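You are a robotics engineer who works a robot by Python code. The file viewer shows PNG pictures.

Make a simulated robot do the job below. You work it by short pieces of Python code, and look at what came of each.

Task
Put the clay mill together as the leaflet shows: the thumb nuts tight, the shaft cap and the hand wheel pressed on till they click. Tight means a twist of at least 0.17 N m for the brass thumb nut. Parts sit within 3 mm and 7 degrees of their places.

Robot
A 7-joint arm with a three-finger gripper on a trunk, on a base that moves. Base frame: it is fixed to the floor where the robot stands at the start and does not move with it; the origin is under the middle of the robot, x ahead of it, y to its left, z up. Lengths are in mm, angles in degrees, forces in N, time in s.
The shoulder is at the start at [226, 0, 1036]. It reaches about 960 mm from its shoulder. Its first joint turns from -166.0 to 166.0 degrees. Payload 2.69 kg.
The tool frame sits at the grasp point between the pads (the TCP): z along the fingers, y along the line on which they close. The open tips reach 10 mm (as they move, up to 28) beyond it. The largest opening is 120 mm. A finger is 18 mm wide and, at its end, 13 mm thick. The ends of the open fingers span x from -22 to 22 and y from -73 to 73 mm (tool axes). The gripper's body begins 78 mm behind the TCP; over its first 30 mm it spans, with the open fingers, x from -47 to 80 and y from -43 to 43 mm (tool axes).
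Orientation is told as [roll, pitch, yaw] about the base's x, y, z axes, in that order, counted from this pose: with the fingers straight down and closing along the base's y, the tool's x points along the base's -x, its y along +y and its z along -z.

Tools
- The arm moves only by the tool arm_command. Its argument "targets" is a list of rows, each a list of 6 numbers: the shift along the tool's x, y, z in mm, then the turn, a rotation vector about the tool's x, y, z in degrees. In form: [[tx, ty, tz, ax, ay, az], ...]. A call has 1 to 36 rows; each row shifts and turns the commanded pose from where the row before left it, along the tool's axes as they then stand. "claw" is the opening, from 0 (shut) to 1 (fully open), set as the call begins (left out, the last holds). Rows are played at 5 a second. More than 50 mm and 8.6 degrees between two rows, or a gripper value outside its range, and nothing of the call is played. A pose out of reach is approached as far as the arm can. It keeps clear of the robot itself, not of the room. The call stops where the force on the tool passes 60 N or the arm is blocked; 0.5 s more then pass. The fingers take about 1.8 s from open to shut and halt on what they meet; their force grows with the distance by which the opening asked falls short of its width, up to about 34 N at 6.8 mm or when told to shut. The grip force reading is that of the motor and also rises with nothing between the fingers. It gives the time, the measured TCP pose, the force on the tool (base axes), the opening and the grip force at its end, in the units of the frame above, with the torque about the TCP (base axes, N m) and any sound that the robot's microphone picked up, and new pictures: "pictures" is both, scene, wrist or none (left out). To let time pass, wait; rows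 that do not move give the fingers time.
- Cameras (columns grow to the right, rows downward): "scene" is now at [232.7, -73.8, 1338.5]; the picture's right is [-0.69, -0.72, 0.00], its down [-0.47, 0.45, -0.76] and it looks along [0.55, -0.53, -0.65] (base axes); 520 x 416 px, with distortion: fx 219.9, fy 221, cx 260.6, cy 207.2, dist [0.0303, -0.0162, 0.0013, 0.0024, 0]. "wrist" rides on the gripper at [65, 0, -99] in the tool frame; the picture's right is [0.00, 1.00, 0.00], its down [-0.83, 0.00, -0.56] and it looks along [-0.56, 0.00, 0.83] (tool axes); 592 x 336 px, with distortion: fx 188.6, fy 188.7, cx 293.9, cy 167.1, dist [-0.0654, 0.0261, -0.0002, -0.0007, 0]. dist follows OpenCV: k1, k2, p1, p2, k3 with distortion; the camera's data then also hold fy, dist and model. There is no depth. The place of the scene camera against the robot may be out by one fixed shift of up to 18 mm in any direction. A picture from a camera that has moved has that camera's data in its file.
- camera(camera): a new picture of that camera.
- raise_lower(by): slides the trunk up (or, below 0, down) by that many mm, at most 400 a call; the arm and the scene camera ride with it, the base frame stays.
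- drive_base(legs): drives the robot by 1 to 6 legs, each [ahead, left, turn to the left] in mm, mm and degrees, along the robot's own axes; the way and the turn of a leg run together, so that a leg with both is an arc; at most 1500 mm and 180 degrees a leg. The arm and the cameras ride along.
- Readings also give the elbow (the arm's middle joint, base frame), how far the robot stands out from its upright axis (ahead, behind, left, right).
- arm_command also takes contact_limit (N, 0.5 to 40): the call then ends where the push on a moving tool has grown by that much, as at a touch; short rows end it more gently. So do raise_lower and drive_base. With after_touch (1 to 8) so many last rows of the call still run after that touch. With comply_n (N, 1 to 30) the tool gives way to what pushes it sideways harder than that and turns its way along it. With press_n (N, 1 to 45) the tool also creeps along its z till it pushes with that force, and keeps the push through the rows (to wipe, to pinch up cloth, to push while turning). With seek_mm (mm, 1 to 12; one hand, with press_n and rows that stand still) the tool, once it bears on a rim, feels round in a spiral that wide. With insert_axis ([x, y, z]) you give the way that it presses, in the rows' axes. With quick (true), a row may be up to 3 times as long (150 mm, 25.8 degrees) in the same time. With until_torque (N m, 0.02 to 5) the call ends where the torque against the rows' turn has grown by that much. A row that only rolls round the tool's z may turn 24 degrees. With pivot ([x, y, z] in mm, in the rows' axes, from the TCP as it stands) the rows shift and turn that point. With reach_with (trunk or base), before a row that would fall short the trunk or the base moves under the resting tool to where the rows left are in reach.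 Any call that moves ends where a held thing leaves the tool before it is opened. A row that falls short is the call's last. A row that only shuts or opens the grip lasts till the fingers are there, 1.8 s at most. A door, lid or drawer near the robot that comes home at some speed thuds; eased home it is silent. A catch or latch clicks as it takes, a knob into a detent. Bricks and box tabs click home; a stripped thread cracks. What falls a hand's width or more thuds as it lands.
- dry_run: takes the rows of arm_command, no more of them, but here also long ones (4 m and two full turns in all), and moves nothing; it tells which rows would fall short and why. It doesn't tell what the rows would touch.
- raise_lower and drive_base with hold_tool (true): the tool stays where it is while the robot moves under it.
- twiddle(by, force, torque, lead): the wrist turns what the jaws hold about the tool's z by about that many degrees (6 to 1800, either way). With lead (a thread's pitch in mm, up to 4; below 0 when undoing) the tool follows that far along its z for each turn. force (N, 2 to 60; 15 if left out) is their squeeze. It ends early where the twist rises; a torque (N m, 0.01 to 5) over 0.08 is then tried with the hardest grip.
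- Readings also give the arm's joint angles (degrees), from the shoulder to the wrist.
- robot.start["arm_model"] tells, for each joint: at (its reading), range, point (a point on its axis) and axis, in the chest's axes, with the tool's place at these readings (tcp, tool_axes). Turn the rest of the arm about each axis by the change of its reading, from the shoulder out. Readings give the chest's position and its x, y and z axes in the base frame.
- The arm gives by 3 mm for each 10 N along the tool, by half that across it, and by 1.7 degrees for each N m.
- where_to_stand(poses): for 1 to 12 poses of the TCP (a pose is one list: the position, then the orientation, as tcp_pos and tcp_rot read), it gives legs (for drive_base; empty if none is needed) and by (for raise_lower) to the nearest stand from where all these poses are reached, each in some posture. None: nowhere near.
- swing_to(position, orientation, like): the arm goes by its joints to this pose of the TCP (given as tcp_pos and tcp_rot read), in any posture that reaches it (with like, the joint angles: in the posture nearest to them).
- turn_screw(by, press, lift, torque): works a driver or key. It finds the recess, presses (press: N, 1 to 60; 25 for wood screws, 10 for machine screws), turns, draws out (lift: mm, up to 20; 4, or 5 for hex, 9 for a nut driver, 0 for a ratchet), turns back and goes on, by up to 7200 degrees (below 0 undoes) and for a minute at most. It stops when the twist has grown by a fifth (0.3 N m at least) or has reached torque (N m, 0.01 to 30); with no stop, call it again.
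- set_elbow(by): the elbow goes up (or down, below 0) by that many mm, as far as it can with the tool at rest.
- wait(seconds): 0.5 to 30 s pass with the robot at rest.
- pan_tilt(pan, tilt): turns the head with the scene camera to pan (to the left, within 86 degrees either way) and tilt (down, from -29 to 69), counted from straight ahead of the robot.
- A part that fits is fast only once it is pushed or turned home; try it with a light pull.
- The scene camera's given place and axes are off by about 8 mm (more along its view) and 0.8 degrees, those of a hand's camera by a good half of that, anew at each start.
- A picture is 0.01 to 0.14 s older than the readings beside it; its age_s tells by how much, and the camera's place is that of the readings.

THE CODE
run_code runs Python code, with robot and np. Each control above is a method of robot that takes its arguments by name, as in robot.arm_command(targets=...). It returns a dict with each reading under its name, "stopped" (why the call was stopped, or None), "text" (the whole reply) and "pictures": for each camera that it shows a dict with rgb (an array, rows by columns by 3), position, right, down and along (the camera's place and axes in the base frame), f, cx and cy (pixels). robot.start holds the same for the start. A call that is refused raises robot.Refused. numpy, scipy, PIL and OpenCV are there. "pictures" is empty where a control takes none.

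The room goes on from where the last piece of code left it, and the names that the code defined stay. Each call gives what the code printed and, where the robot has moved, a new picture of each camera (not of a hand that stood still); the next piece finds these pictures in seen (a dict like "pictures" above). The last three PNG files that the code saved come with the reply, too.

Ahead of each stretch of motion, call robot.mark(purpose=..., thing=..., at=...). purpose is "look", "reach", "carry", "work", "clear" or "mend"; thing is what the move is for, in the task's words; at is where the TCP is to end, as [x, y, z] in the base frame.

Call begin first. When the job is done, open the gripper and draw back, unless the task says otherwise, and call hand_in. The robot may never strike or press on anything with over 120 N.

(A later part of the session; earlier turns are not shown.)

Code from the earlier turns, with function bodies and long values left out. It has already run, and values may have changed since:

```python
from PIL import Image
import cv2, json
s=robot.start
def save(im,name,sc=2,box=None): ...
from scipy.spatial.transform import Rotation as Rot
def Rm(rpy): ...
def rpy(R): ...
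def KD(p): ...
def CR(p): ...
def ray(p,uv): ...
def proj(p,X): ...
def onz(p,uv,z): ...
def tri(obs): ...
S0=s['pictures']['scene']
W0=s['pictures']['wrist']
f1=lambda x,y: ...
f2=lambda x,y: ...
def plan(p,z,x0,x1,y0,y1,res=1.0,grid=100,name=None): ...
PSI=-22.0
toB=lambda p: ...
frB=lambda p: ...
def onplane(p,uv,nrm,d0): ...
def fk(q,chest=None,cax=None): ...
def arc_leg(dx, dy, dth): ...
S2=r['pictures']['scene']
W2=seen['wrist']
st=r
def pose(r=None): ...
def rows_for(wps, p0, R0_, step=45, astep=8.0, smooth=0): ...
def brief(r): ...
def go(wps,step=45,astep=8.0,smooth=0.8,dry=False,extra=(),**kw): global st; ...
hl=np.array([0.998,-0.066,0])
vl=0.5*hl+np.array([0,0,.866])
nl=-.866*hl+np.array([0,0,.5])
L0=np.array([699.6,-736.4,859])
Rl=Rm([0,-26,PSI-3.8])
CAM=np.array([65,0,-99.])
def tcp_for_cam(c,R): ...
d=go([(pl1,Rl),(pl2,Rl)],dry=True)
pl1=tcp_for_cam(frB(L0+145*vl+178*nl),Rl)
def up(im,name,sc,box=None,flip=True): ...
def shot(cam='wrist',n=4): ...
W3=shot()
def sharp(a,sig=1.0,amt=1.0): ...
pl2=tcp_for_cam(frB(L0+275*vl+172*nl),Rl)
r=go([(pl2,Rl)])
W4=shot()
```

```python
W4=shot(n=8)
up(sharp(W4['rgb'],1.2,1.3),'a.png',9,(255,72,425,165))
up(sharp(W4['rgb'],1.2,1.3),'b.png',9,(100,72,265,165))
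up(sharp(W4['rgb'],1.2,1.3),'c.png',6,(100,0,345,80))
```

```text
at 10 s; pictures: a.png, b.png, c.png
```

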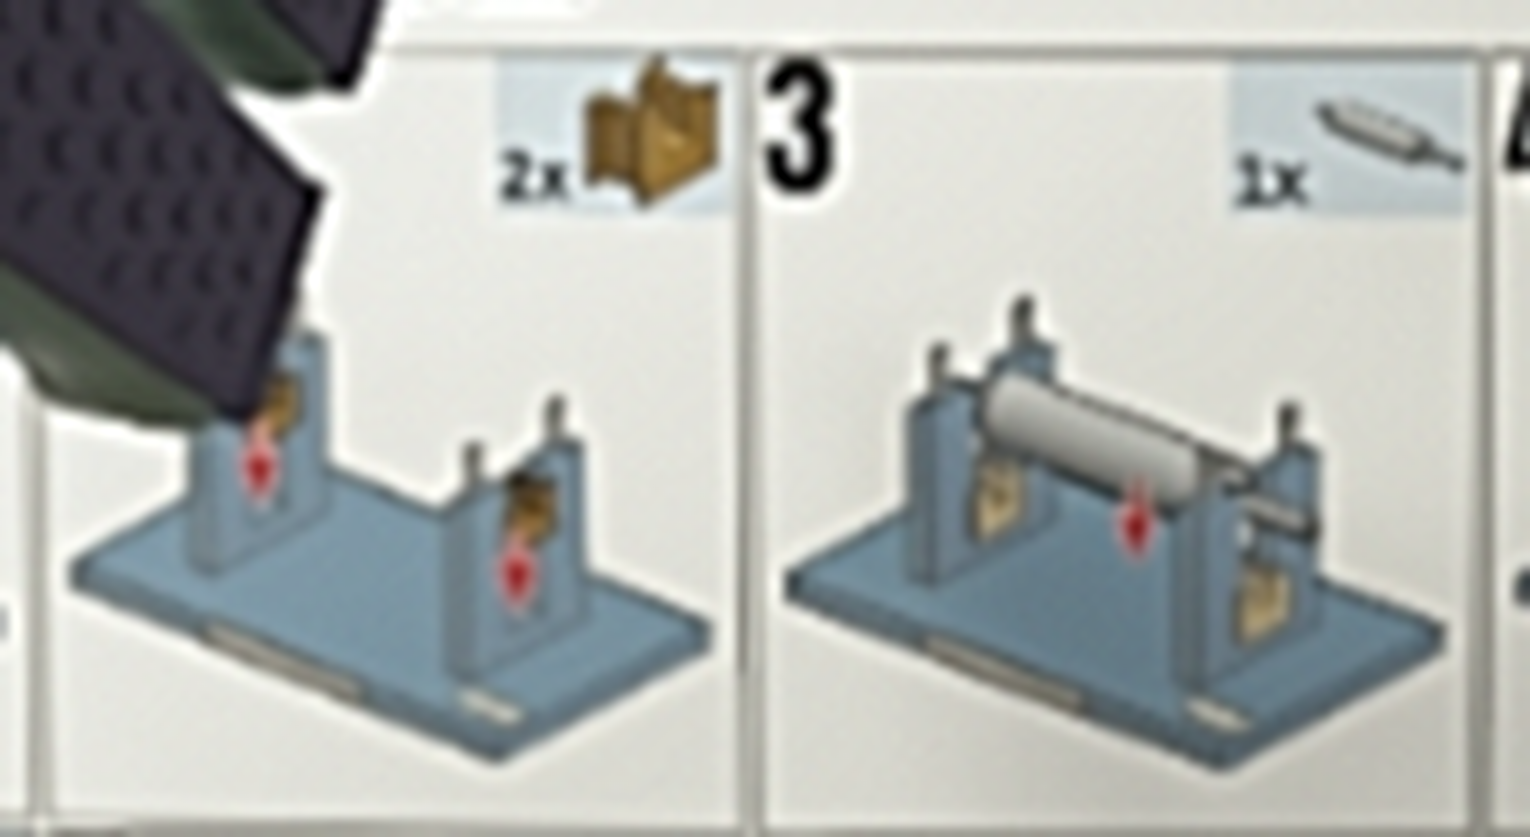

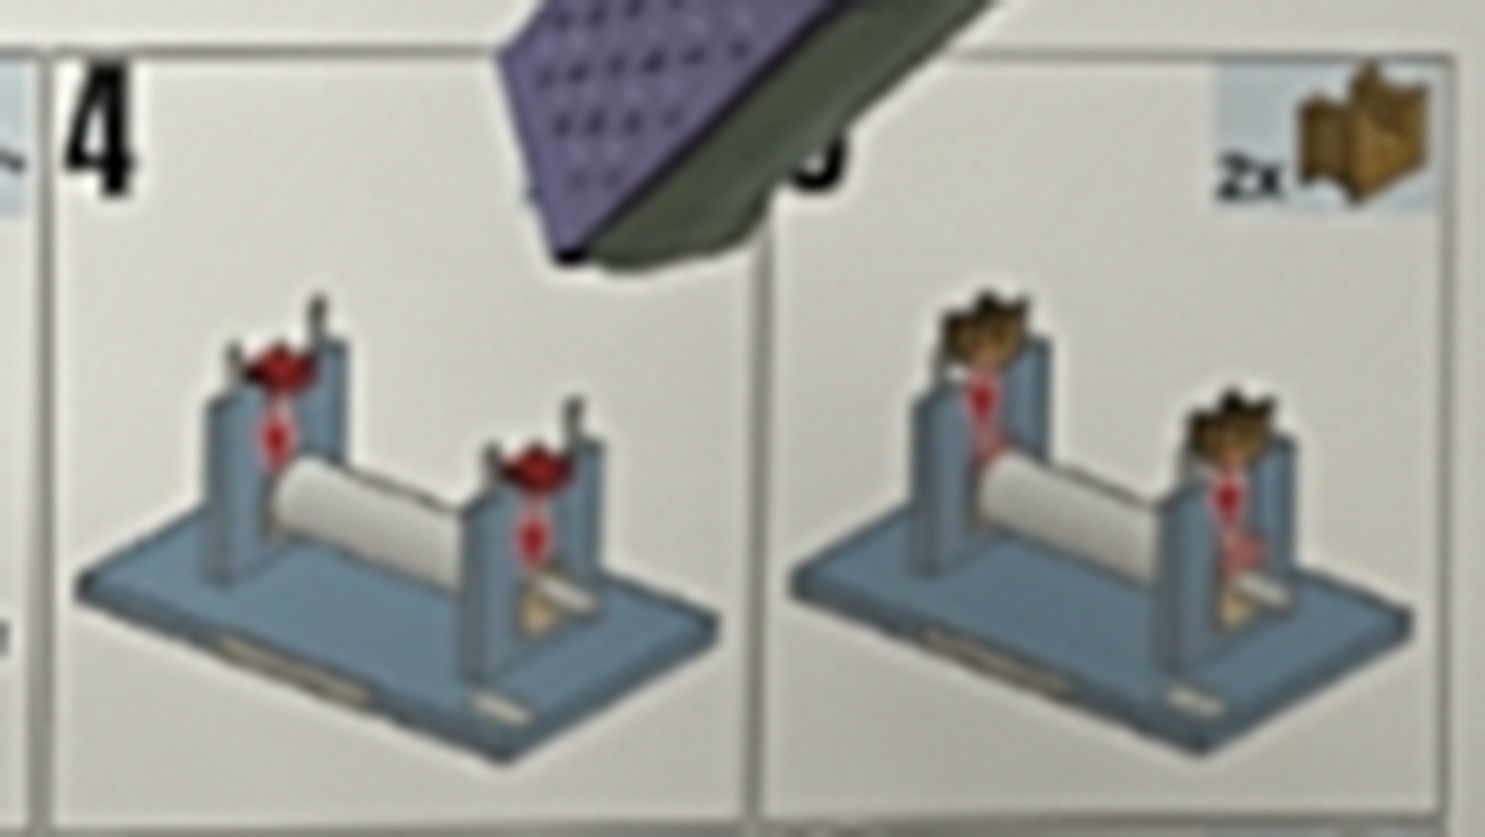

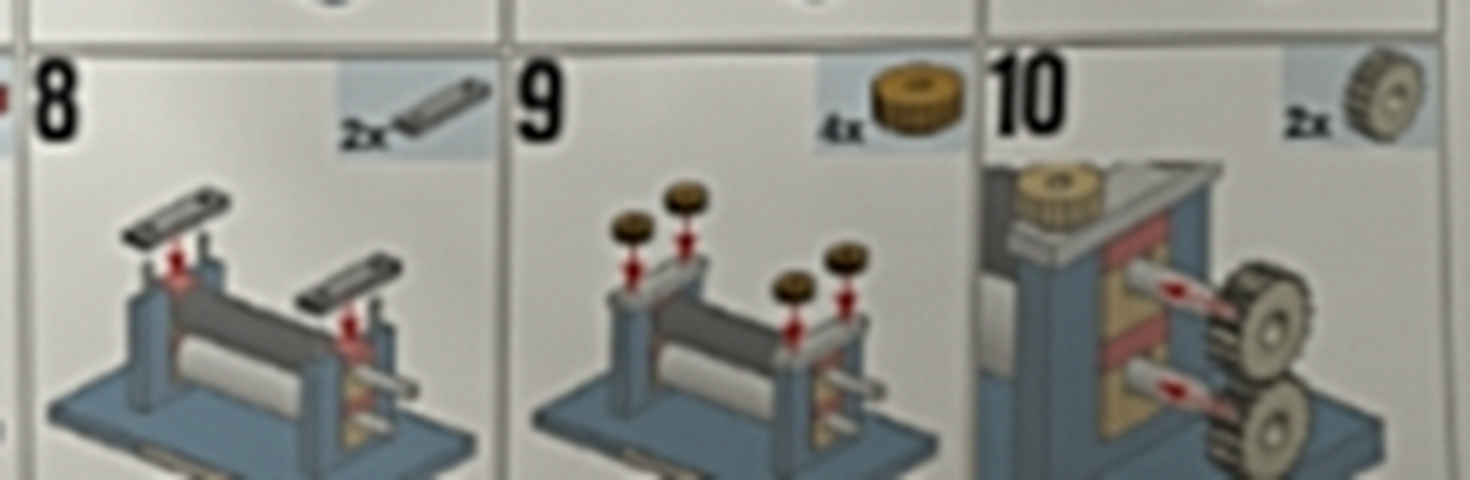

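```python
def planB(p,z,n0,n1,u0,u1,res=1.0,grid=100,name=None,col=(255,0,255)):
    ns=np.arange(n1,n0,-res); us=np.arange(u1,u0,-res)
    UU,NN=np.meshgrid(us,ns)
    P=frB(np.stack([NN,UU,np.full_like(NN,z)],-1).reshape(-1,3))
    uv=proj(p,P).reshape(len(ns),len(us),2).astype(np.float32)
    Xc=((P-p['position'])@CR(p)).reshape(len(ns),len(us),3)
    bad=(Xc[...,2]<=0)|(np.hypot(Xc[...,0],Xc[...,1])>2.1*Xc[...,2]);uv[bad]=-10
    im=cv2.remap(p['rgb'],uv[...,0],uv[...,1],cv2.INTER_CUBIC)
    if grid:
        for x in np.arange(np.ceil(n0/grid)*grid,n1,grid):
            r_=int(round((n1-x)/res)); cv2.line(im,(0,r_),(12,r_),col,1); cv2.putText(im,f'{x:.0f}',(14,r_+4),0,.4,(255,0,0),1)
            for y in np.arange(np.ceil(u0/grid)*grid,u1,grid):
                c=int(round((u1-y)/res)); cv2.drawMarker(im,(c,r_),col,cv2.MARKER_CROSS,7,1)
        for y in np.arange(np.ceil(u0/grid)*grid,u1,grid):
            c=int(round((u1-y)/res)); cv2.line(im,(c,0),(c,12),col,1); cv2.putText(im,f'{y:.0f}',(c-14,24),0,.4,(255,0,0),1)
    if name: Image.fromarray(im).save(name)
    return im
S4=seen['scene']
a=planB(W2,857,550,1250,-1200,600,1.25);b=planB(S4,857,550,1250,-1200,600,1.25)
Image.fromarray(np.vstack([a,b])).save('a.png')
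planB(S4,865,660,1020,-380,100,0.4,50,name='b.png');
```

```text
at 10 s; pictures: a.png, b.png
```

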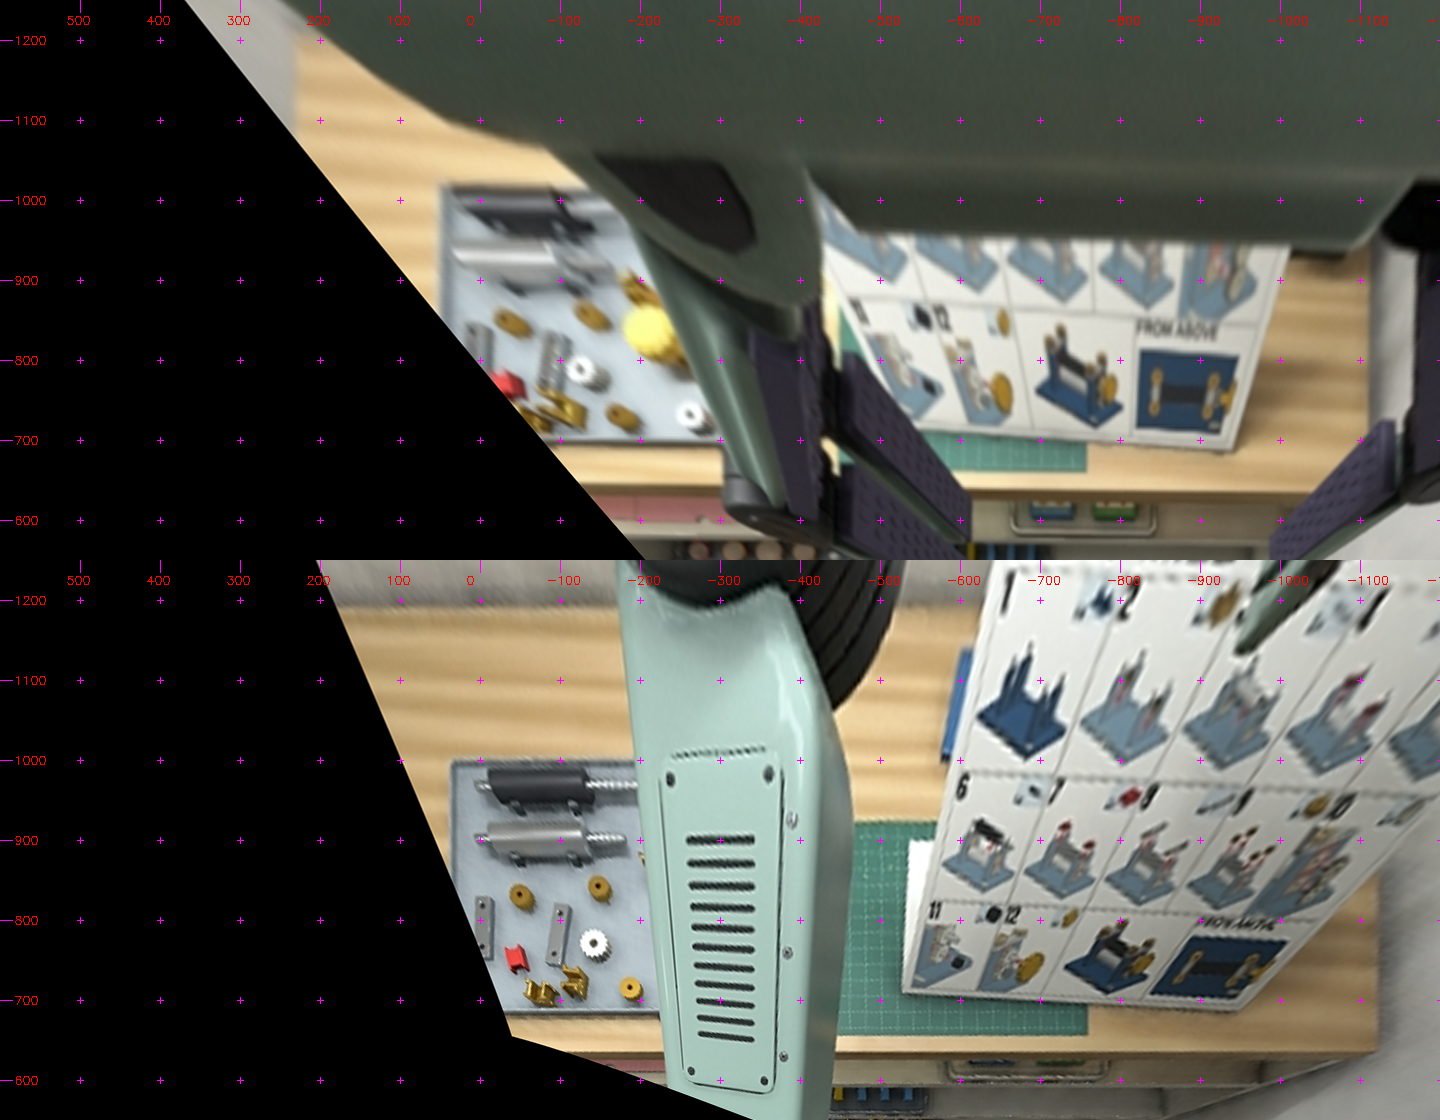

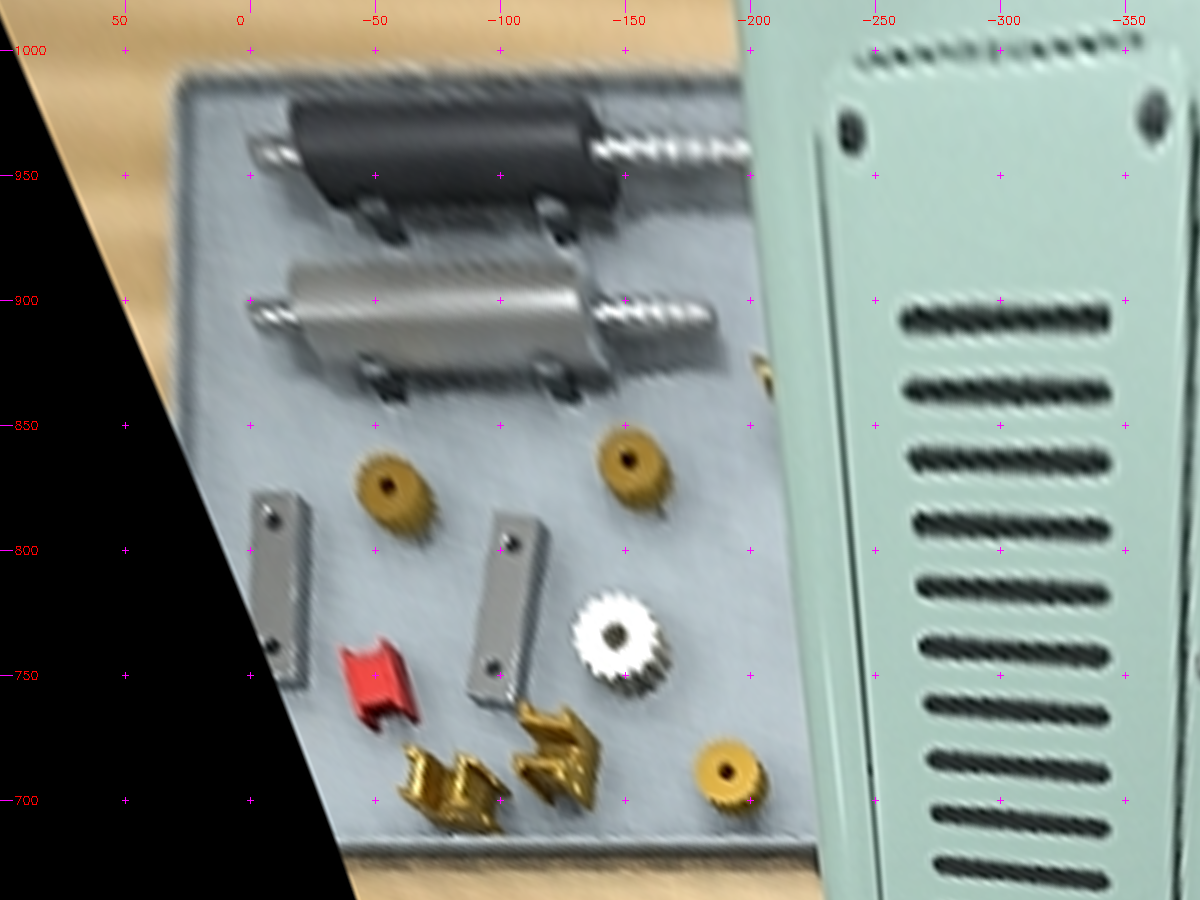

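```python
Rv=Rm([0,-22,-30])
p1=frB([790,-700,1168])
d=go([(p1,Rv)],dry=True)
robot.mark(purpose="look",thing="mill base",at=list(frB([945,-700,1168])))
r=go([(p1,Rv)])
tcp,Rt,pts=fk(r['joint angles'],np.array(r['chest position']),r['chest axes']);print(toB(pts),toB(tcp))
```

```text
2 rows every row is in reach
t 10.8 B [ 789.37 -700.18 1168.  ] rot [-0.2, -22.4, -30.2] F [1.1, 0.2, -0.1] T [0.03, 0.05, 0.0] w 120.1 g 0.0 stop None
   q [-9.7, 118.9, 64.0, 87.8, 82.9, 109.5, 104.7] elbowB [ 684.04 -362.34 1224.1 ] chestz 1036.1 {"joints allow a turn about the tool's z of": [60.0, -270.0]}
[[ 373.03 -377.38 1136.1 ]
 [ 373.02 -377.38 1036.1 ]
 [ 466.42 -362.73 1088.33]
 [ 682.   -361.08 1223.57]
 [ 708.24 -460.44 1286.39]
 [ 699.23 -684.33 1384.9 ]
 [ 725.62 -688.36 1320.2 ]] [ 787.82 -697.75 1167.23]
at 11 s; pictures: scene, wrist
```

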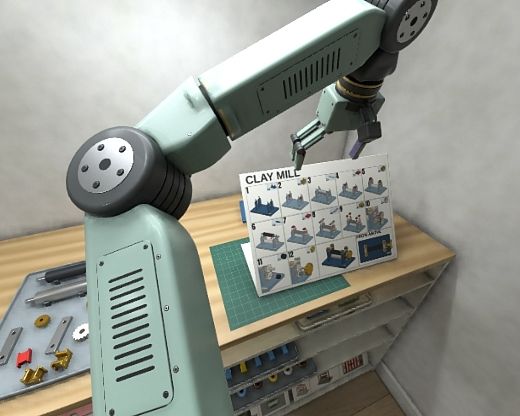

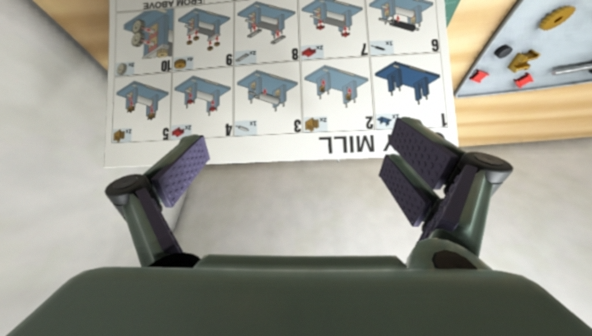

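```python
W5=seen['wrist'];S5=seen['scene']
X,e_=tri([(W5,(105,167)),(W4,(95,190)),(S5,(387,153.5))]);print('TR',toB(X),e_)
X2,e_=tri([(S0,f1(668,100)),(S5,(240,170)),(W4,(508,190))]);print('TL',toB(X2),e_)
if max(X[2],X2[2])<1130:
    r=robot.drive_base(legs=[[155,0,0]],contact_limit=8);st=r;brief(r)
    print(r['robot x, y, heading'],toB(r['robot x, y, heading'][:2]+[0]))
```

```text
TR [ 858.12 -972.61 1102.03] [array([-4.7,  3.3]), array([-5.8, -1.9]), array([-3.4,  1.3])]
TL [ 865.63 -540.45 1118.7 ] [array([ 0.1, -0. ]), array([0.1, 2.3]), array([0.1, 5.6])]
t 14.7 B [ 948.23 -699.63 1166.9 ] rot [0.0, -22.3, -29.9] F [1.0, 0.7, 0.6] T [0.03, 0.0, -0.02] w 120.1 g 0.1 stop None
   q [-9.6, 118.9, 64.1, 87.7, 82.9, 109.6, 104.6] elbowB [ 842.25 -361.51 1221.3 ] chestz 1036.5 {}
[144.5, -464.0, -22.3] [ 307.8  -376.08    0.  ]
at 15 s; pictures: scene, wrist
```

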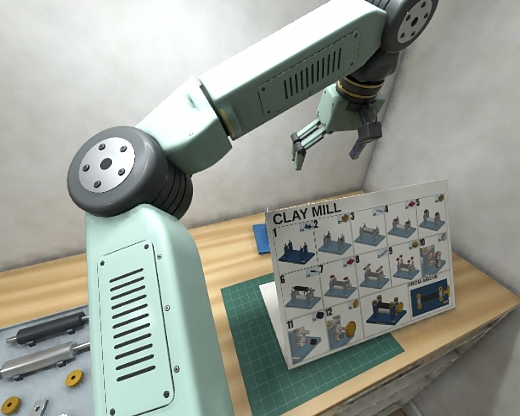

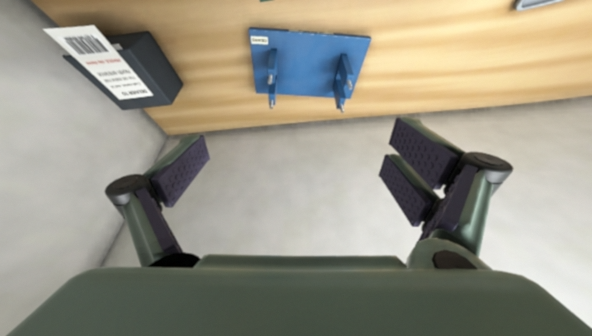

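```python
W6=shot(n=6);S6=seen['scene']
up(sharp(W6['rgb']),'a.png',8,(230,10,390,125))
up(sharp(W6['rgb']),'b.png',6,(30,10,200,145))
planB(W6,869,880,1220,-1150,-450,0.5,50,name='c.png');
```

```text
at 15 s; pictures: a.png, b.png, c.png
```

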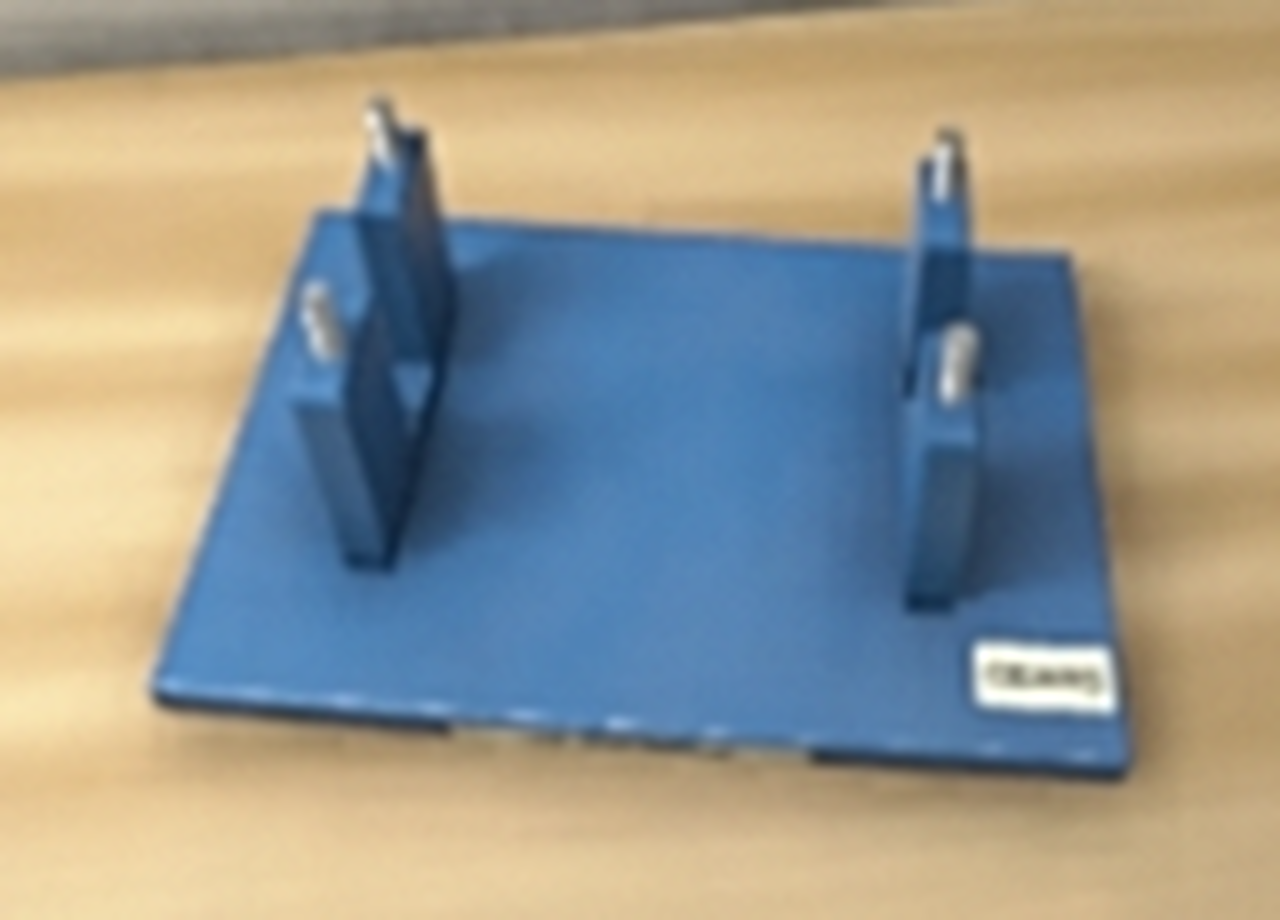

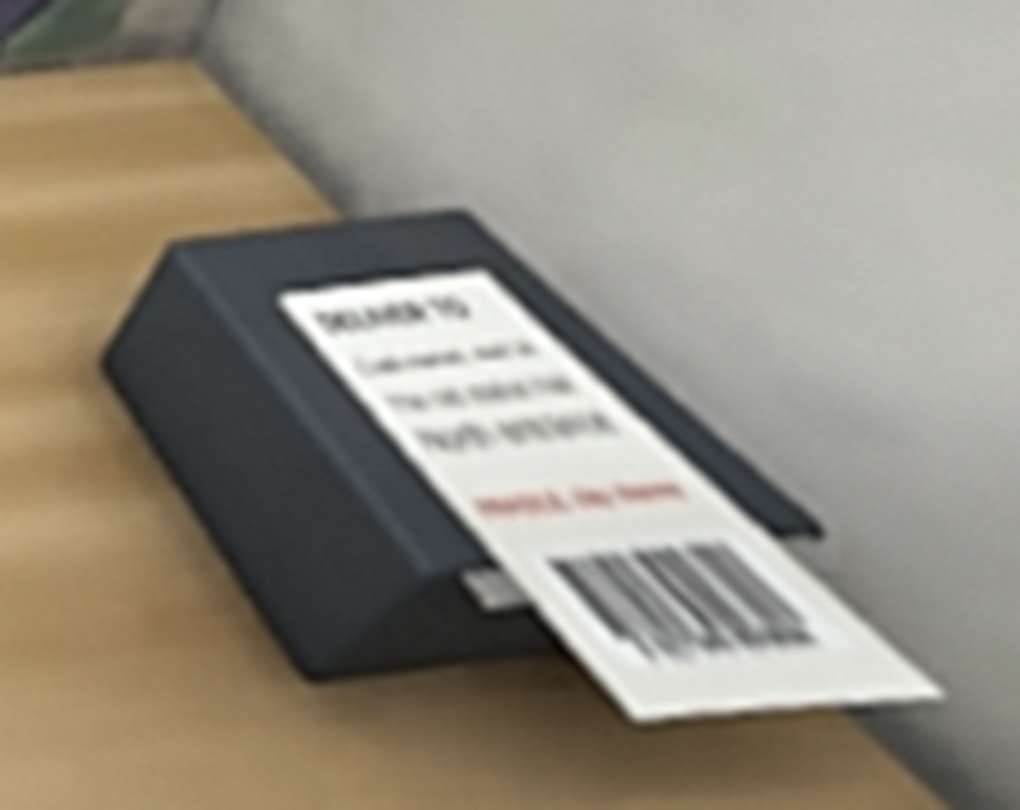

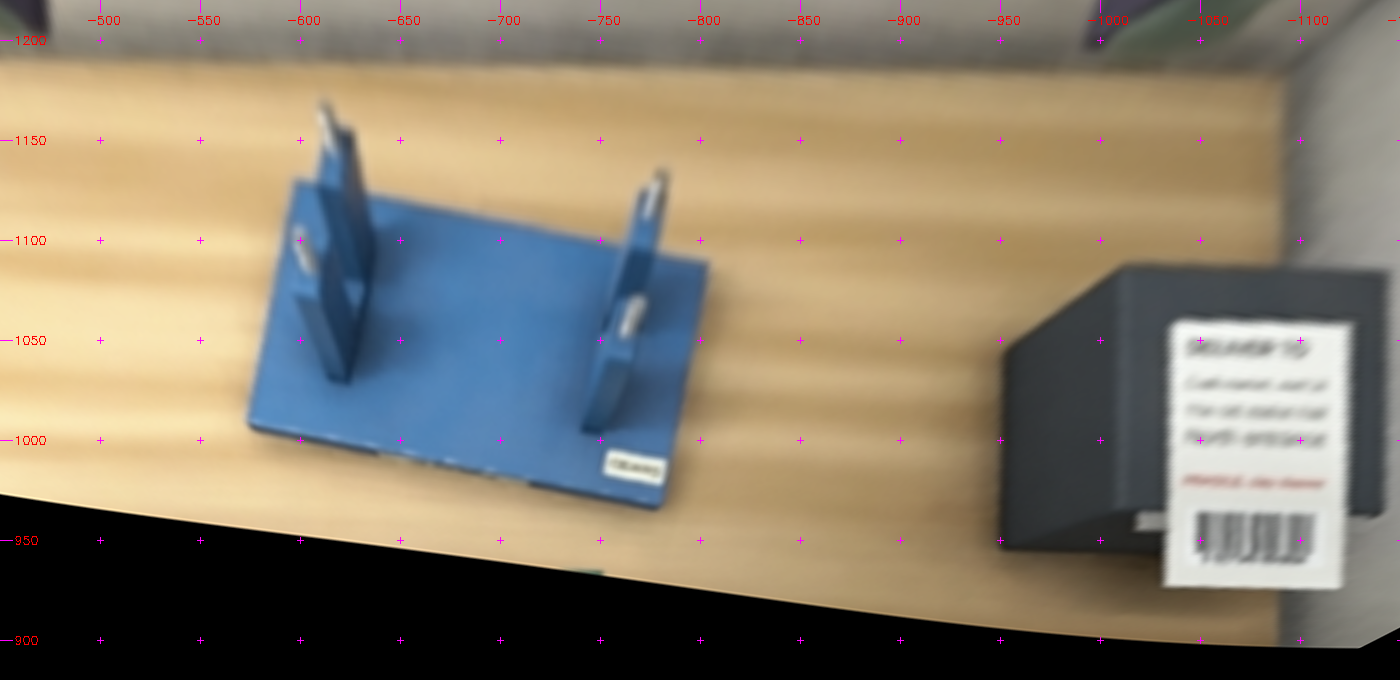

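```python
def overlay(p,segs,name=None,sc=4,box=None,flip=False,col=(255,0,0),pts=(),sh=True,th=1):
    a=sharp(p['rgb']) if sh else p['rgb']
    box=box or (0,0,a.shape[1],a.shape[0]);box=[int(v) for v in box]
    box=[max(box[0],0),max(box[1],0),min(box[2],a.shape[1]),min(box[3],a.shape[0])]
    im=cv2.resize(np.ascontiguousarray(a[box[1]:box[3],box[0]:box[2]]),None,fx=sc,fy=sc,interpolation=cv2.INTER_CUBIC)
    T=lambda uv:(np.atleast_2d(uv)-box[:2]+.5)*sc-.5
    for sg in segs:
        c=col
        if isinstance(sg,tuple): sg,c=sg
        sg=np.array(sg,float)
        q=T(proj(p,sg));cv2.polylines(im,[(q*16).round().astype(np.int32)],False,c,th,cv2.LINE_AA,4)
    for X in pts:
        q=T(proj(p,X))[0];cv2.drawMarker(im,(int(round(q[0])),int(round(q[1]))),(0,255,0),cv2.MARKER_CROSS,9,1)
    if flip: im=np.ascontiguousarray(im[::-1,::-1])
    if name: Image.fromarray(im).save(name)
    return im
p0,R_=pose(s)
segs=[[p0+R_@np.array([x,0,z]) for z in (20,-300)] for x in range(-50,151,50)]+[[p0+R_@np.array([x,0,z]) for x in (-50,150)] for z in range(0,-301,-50)]
overlay(S0,segs,'a.png',4,(340,0,520,260))
p0,R_=pose(st)
segs=[[p0+R_@np.array([x,0,z]) for z in (20,-300)] for x in range(-50,151,50)]+[[p0+R_@np.array([x,0,z]) for x in (-50,150)] for z in range(0,-301,-50)]
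overlay(S6,segs,'b.png',5,(270,0,460,190))
g6=lambda x,y:(390-(x+.5)/8-.5,125-(y+.5)/8-.5)
for n,a,b in [('studLF',(316,287),(594,199)),('studLB',(378,103),(577,182)),('cornerLF',(153,687),(556,298)),('cornerLB',(316,214),(518,254))]:
    X,e_=tri([(W6,g6(*a)),(S0,f1(*b))]);print(n,toB(X),e_)
for n,a in [('LF',(153,687)),('LB',(316,214)),('RB',(1072,256)),('RF',(1132,762))]: print(n,toB(onz(W6,g6(*a),869)))
for n,a in [('LF',(316,290)),('LB',(378,105)),('RB',(950,138)),('RF',(964,330))]: print(n,toB(onz(W6,g6(*a),970)))
```

```text
studLF [1038.07 -623.37  963.78] [array([-0.5, -0.8]), array([-0.2, -0.3])]
studLB [1083.25 -632.18  965.39] [array([-0.1, -0.2]), array([-0.1, -0.1])]
cornerLF [1008.71 -574.46  867.32] [array([-0.5, -0.8]), array([-0.3, -0.2])]
cornerLB [1129.06 -597.7   866.49] [array([-0.4, -0.6]), array([-0.2, -0.2])]
LF [1009.34 -573.96  869.  ]
LB [1128.97 -597.32  869.  ]
RB [1088.03 -804.7   869.  ]
RF [ 967.85 -781.14  869.  ]
LF [1034.69 -623.99  970.  ]
LB [1079.29 -632.89  970.  ]
RB [1054.41 -754.78  970.  ]
RF [1010.16 -746.98  970.  ]
at 15 s; pictures: a.png, b.png
```

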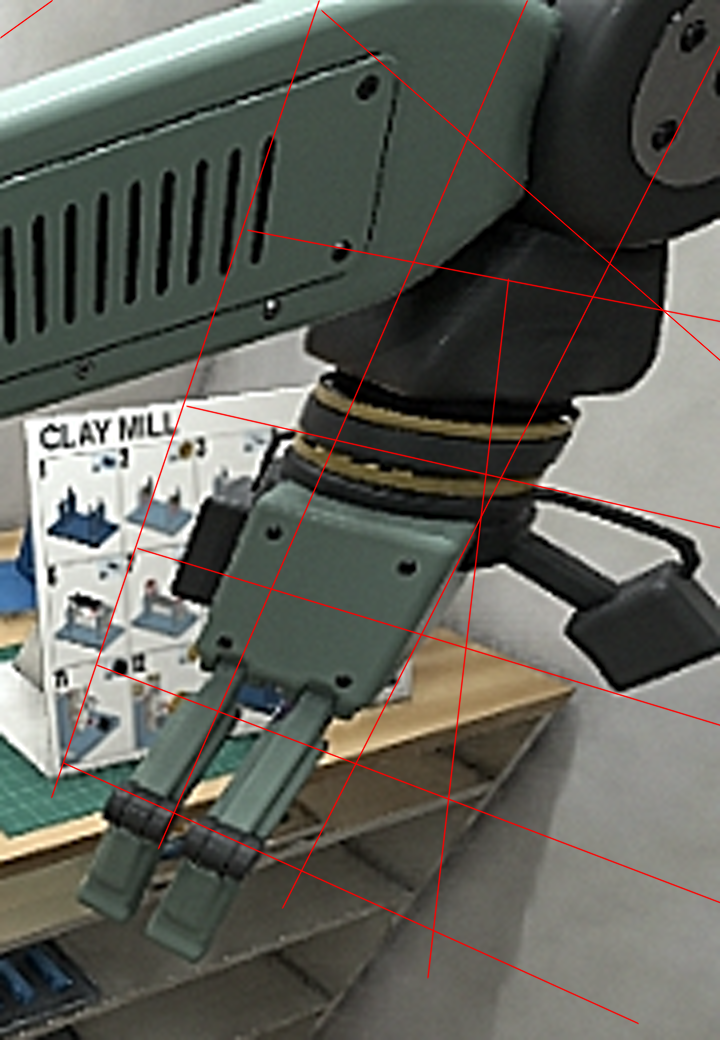

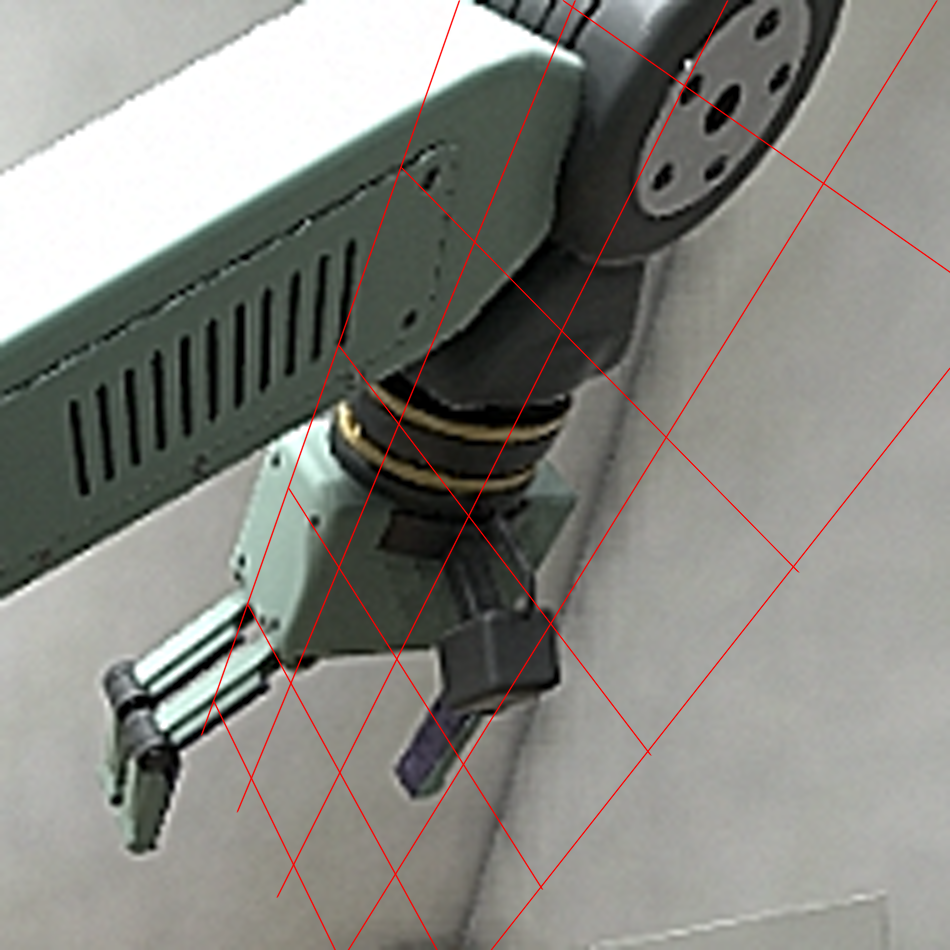

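```python
def RV(yawB,pitch=0,roll=0):   # tool down; yaw in bench frame; pitch about the turned y
    return Rm([roll,pitch,yawB+PSI])
def claw(w): return float(np.clip(w/120.,0,1))
wps=[(frB([1000,-665,1110]),RV(80,-6)),(frB([1038,-635,1015]),RV(169))]
d=go(wps,dry=True)
if d.get('every row is in reach') is not None or 'every row is in reach' in d['text']:
    robot.mark(purpose="reach",thing="mill base",at=list(frB([1038,-623,925])))
    r=go(wps,claw=claw(60))
    W7=shot()
    up(sharp(W7['rgb']),'a.png',4,(100,0,450,280),flip=False)
```

```text
23 rows every row is in reach
t 19.6 B [1039.41 -634.86 1015.9 ] rot [0.0, 0.1, 147.0] F [0.4, -0.1, -0.3] T [0.0, 0.02, -0.02] w 59.9 g 0.1 stop None
   q [-15.7, 114.8, 87.3, 77.4, 66.2, 97.7, -53.6] elbowB [ 857.47 -331.63 1189.2 ] chestz 1036.4 {"joints allow a turn about the tool's z of": [230.0, -120.0]}
at 20 s; pictures: scene, wrist, a.png
```

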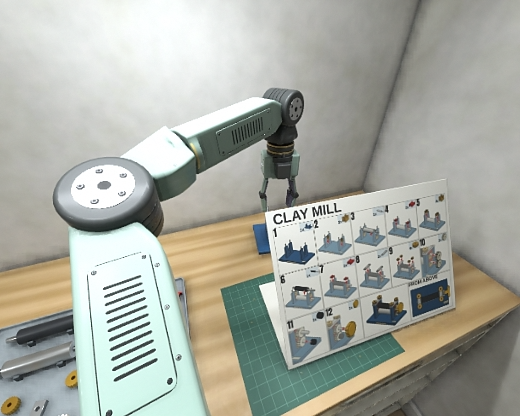

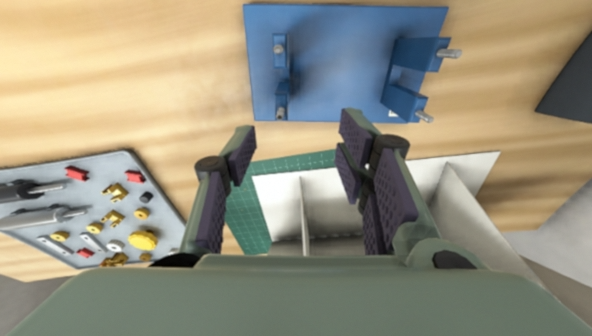

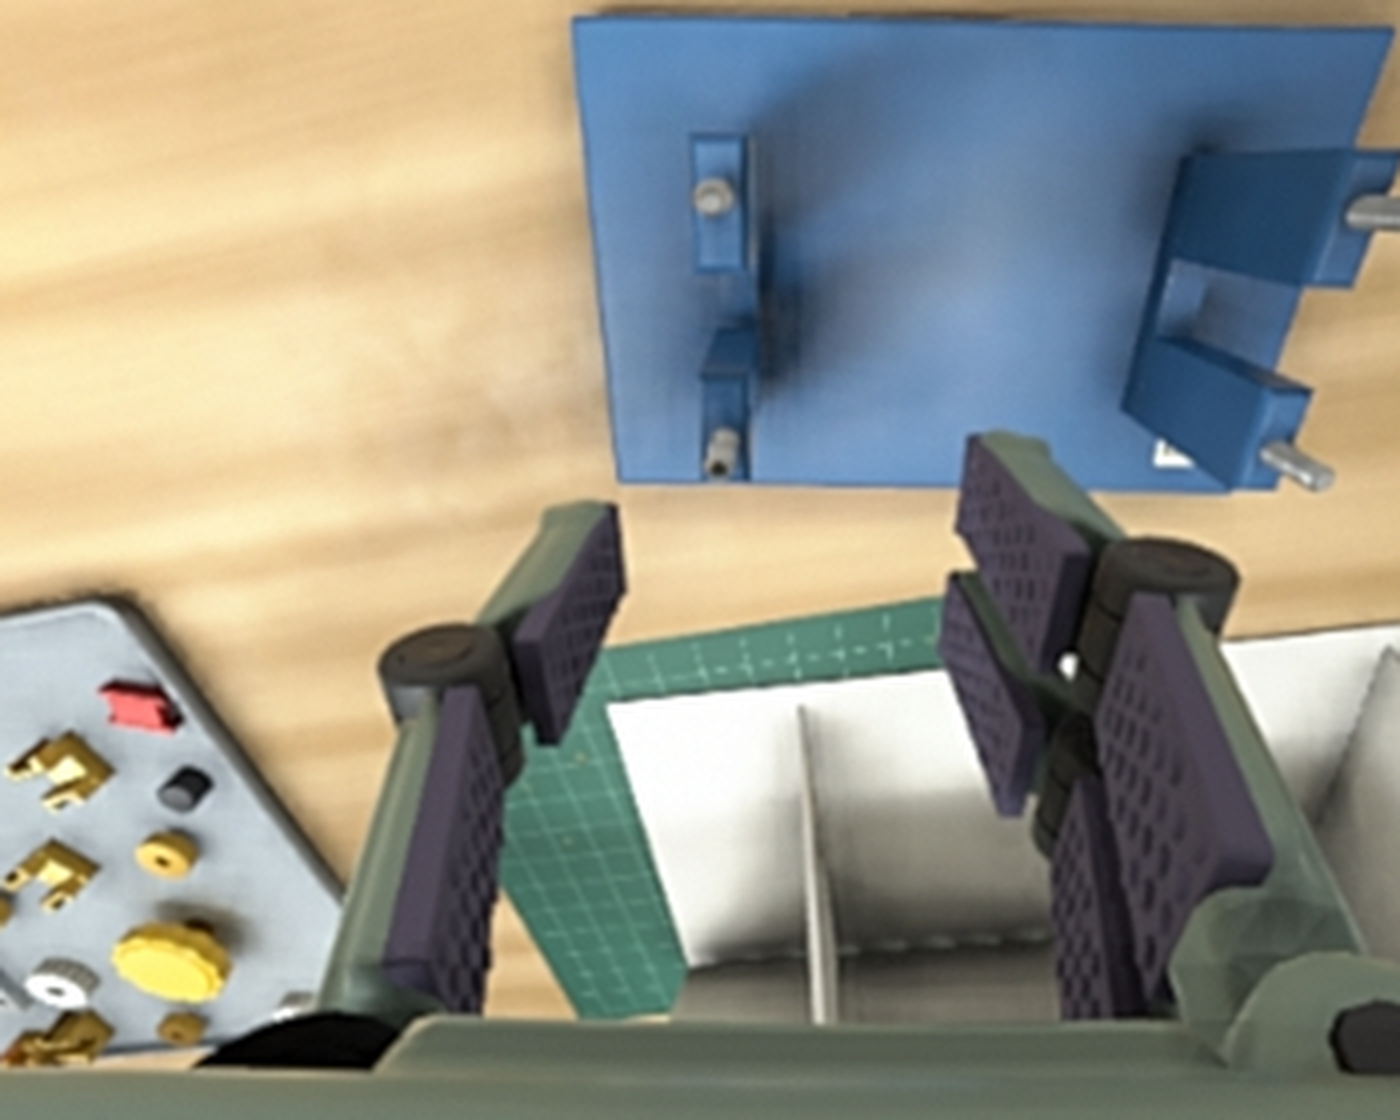

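```python
W7=shot(n=8);st7=st
def mount(p,r):
    t,R=pose(r);return R.T@(p['position']-t),np.degrees(Rot.from_matrix(R.T@CR(p)).as_rotvec())
print(mount(W0,s),mount(W7,st))
def gridcrop(p,box,sc,name=None,step=10,sh=True,gam=1.0):
    a=sharp(p['rgb']) if sh else p['rgb']
    a=(255*(a/255.)**gam).astype(np.uint8)
    im=cv2.resize(np.ascontiguousarray(a[box[1]:box[3],box[0]:box[2]]),None,fx=sc,fy=sc,interpolation=cv2.INTER_CUBIC)
    for x in range(int(np.ceil(box[0]/step)*step),box[2],step):
        c=int((x-box[0]+.5)*sc);cv2.line(im,(c,0),(c,8),(255,0,0),1);cv2.putText(im,str(x),(c-12,20),0,.4,(255,0,0),1)
    for y in range(int(np.ceil(box[1]/step)*step),box[3],step):
        c=int((y-box[1]+.5)*sc);cv2.line(im,(0,c),(8,c),(255,0,0),1);cv2.putText(im,str(y),(10,c+4),0,.4,(255,0,0),1)
    if name: Image.fromarray(im).save(name)
    return im
gridcrop(W7,(235,0,315,130),9,'a.png',gam=.8);gridcrop(W7,(370,0,470,130),9,'b.png',gam=.8);
```

```text
(array([ 65.77,  -2.1 , -97.39]), array([-26.55, -26.47,  86.86])) (array([ 66.24,   2.04, -97.38]), array([-26.66, -26.59,  86.78]))
at 20 s; pictures: a.png, b.png
```

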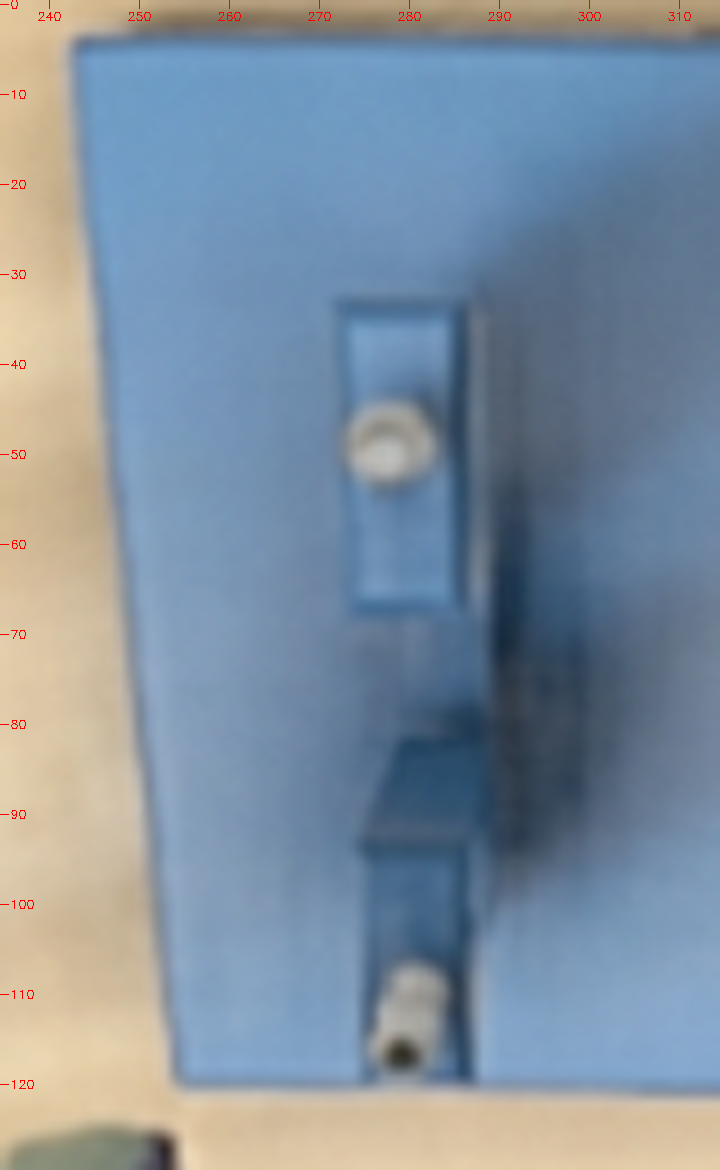

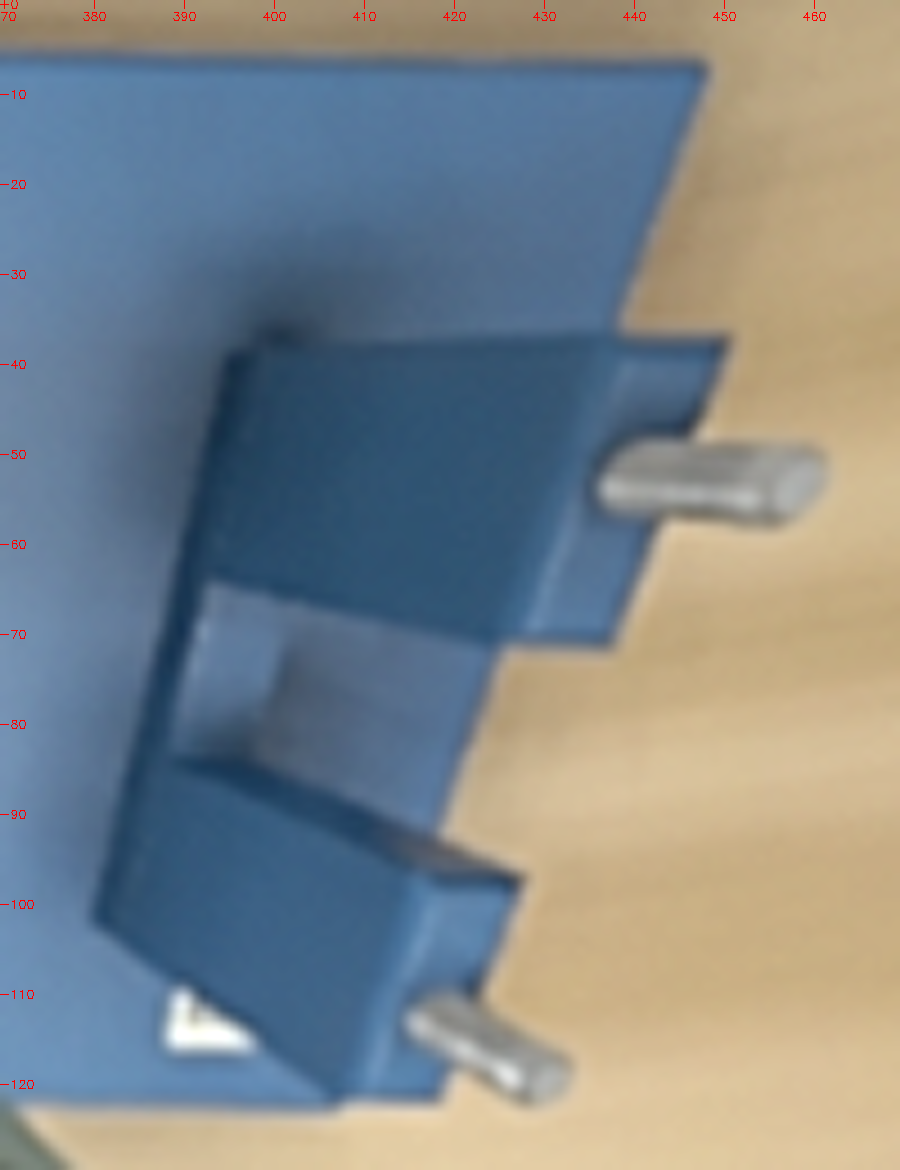

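```python
data=[(W0,s['tcp_pos'],s['tcp_rot']),(W2,[107.1,-909.9,1101.8],[0,0,-22.8]),(W3,frB([719.98,-739.86,1013.6]),[-.1,-25.7,-25.8]),(W4,frB([789.55,-741.74,1123.5]),[.1,-26,-25.9]),(W5,frB([789.37,-700.18,1168]),[-.2,-22.4,-30.2]),(W6,frB([948.23,-699.63,1166.9]),[0,-22.3,-29.9]),(W7,st['tcp_pos'],st['tcp_rot'])]
a_=np.radians(33.7)
RC0=np.array([[0,1,0],[-np.cos(a_),0,-np.sin(a_)],[-np.sin(a_),0,np.cos(a_)]]).T
for p,t,rr in data:
    R=Rm(rr);t=np.array(t);o=p['position']-(t+R@CAM)
    dR=Rot.from_matrix(CR(p)@(R@RC0).T).as_rotvec(degrees=True)
    print('base',o,'tool',R.T@o,'| rot base',dR,'tool',R.T@dR)
for i in range(3):
    r_=robot.camera(camera='wrist');print(r_['tcp_pos'],r_['tcp_rot'],r_['pictures']['wrist']['position'],r_['joint angles'],r_['chest position'],r_['robot x, y, heading'],r_['contact_force'],r_['time_s'])
print(fk(r_['joint angles'],np.array(r_['chest position']),r_['chest axes'])[0])
```

```text
base [-0.77 -2.1  -1.61] tool [ 0.77 -2.1   1.61] | rot base [-0.03 -0.16  0.28] tool [ 0.03 -0.16 -0.28]
base [-0.38 -2.49 -1.9 ] tool [-0.62 -2.44  1.9 ] | rot base [ 0.05 -0.07  0.31] tool [-0.07 -0.04 -0.31]
base [-0.29 -2.14 -0.22] tool [-0.51 -2.05  0.49] | rot base [-0.15  0.02  0.4 ] tool [-0.04 -0.05 -0.42]
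base [-0.23 -2.02 -1.69] tool [ 0.13 -1.92  1.81] | rot base [-0.1  -0.13  0.33] tool [-0.12 -0.16 -0.31]
base [-0.83 -1.51 -2.36] tool [ 0.86 -1.71  2.2 ] | rot base [-0.06 -0.03  0.3 ] tool [-0.08 -0.06 -0.29]
base [ 1.1  -1.41 -0.73] tool [-1.26 -0.67  1.3 ] | rot base [-0.14 -0.08  0.18] tool [ 0.01 -0.14 -0.19]
base [-0.07 -2.39 -1.61] tool [1.24 2.04 1.62] | rot base [0.21 0.24 0.32] tool [ 0.05 -0.32 -0.32]
Traceback (most recent call last):
  File "code18", line 10, in <module>
    r_=robot.camera(camera='wrist');print(r_['tcp_pos'],r_['tcp_rot'],r_['pictures']['wrist']['position'],r_['joint angles'],r_['chest position'],r_['robot x, y, heading'],r_['contact_force'],r_['time_s'])
                                          ~~^^^^^^^^^^^
KeyError: 'tcp_pos'
at 20 s; pictures: none, as the robot has not moved
```

```python
a=gridcrop(W6,(135,105,225,235),7,gam=.7);b=gridcrop(W6,(365,105,475,235),7,gam=.7)
Image.fromarray(np.hstack([a,b])).save('a.png')
a=gridcrop(W7,(195,100,275,230),7,gam=.7);b=gridcrop(W7,(325,100,425,230),7,gam=.7)
Image.fromarray(np.hstack([a,b])).save('b.png')
gridcrop(W6,(240,18,380,120),10,'c.png',gam=.8);
```

```text
at 20 s; pictures: a.png, b.png, c.png
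```

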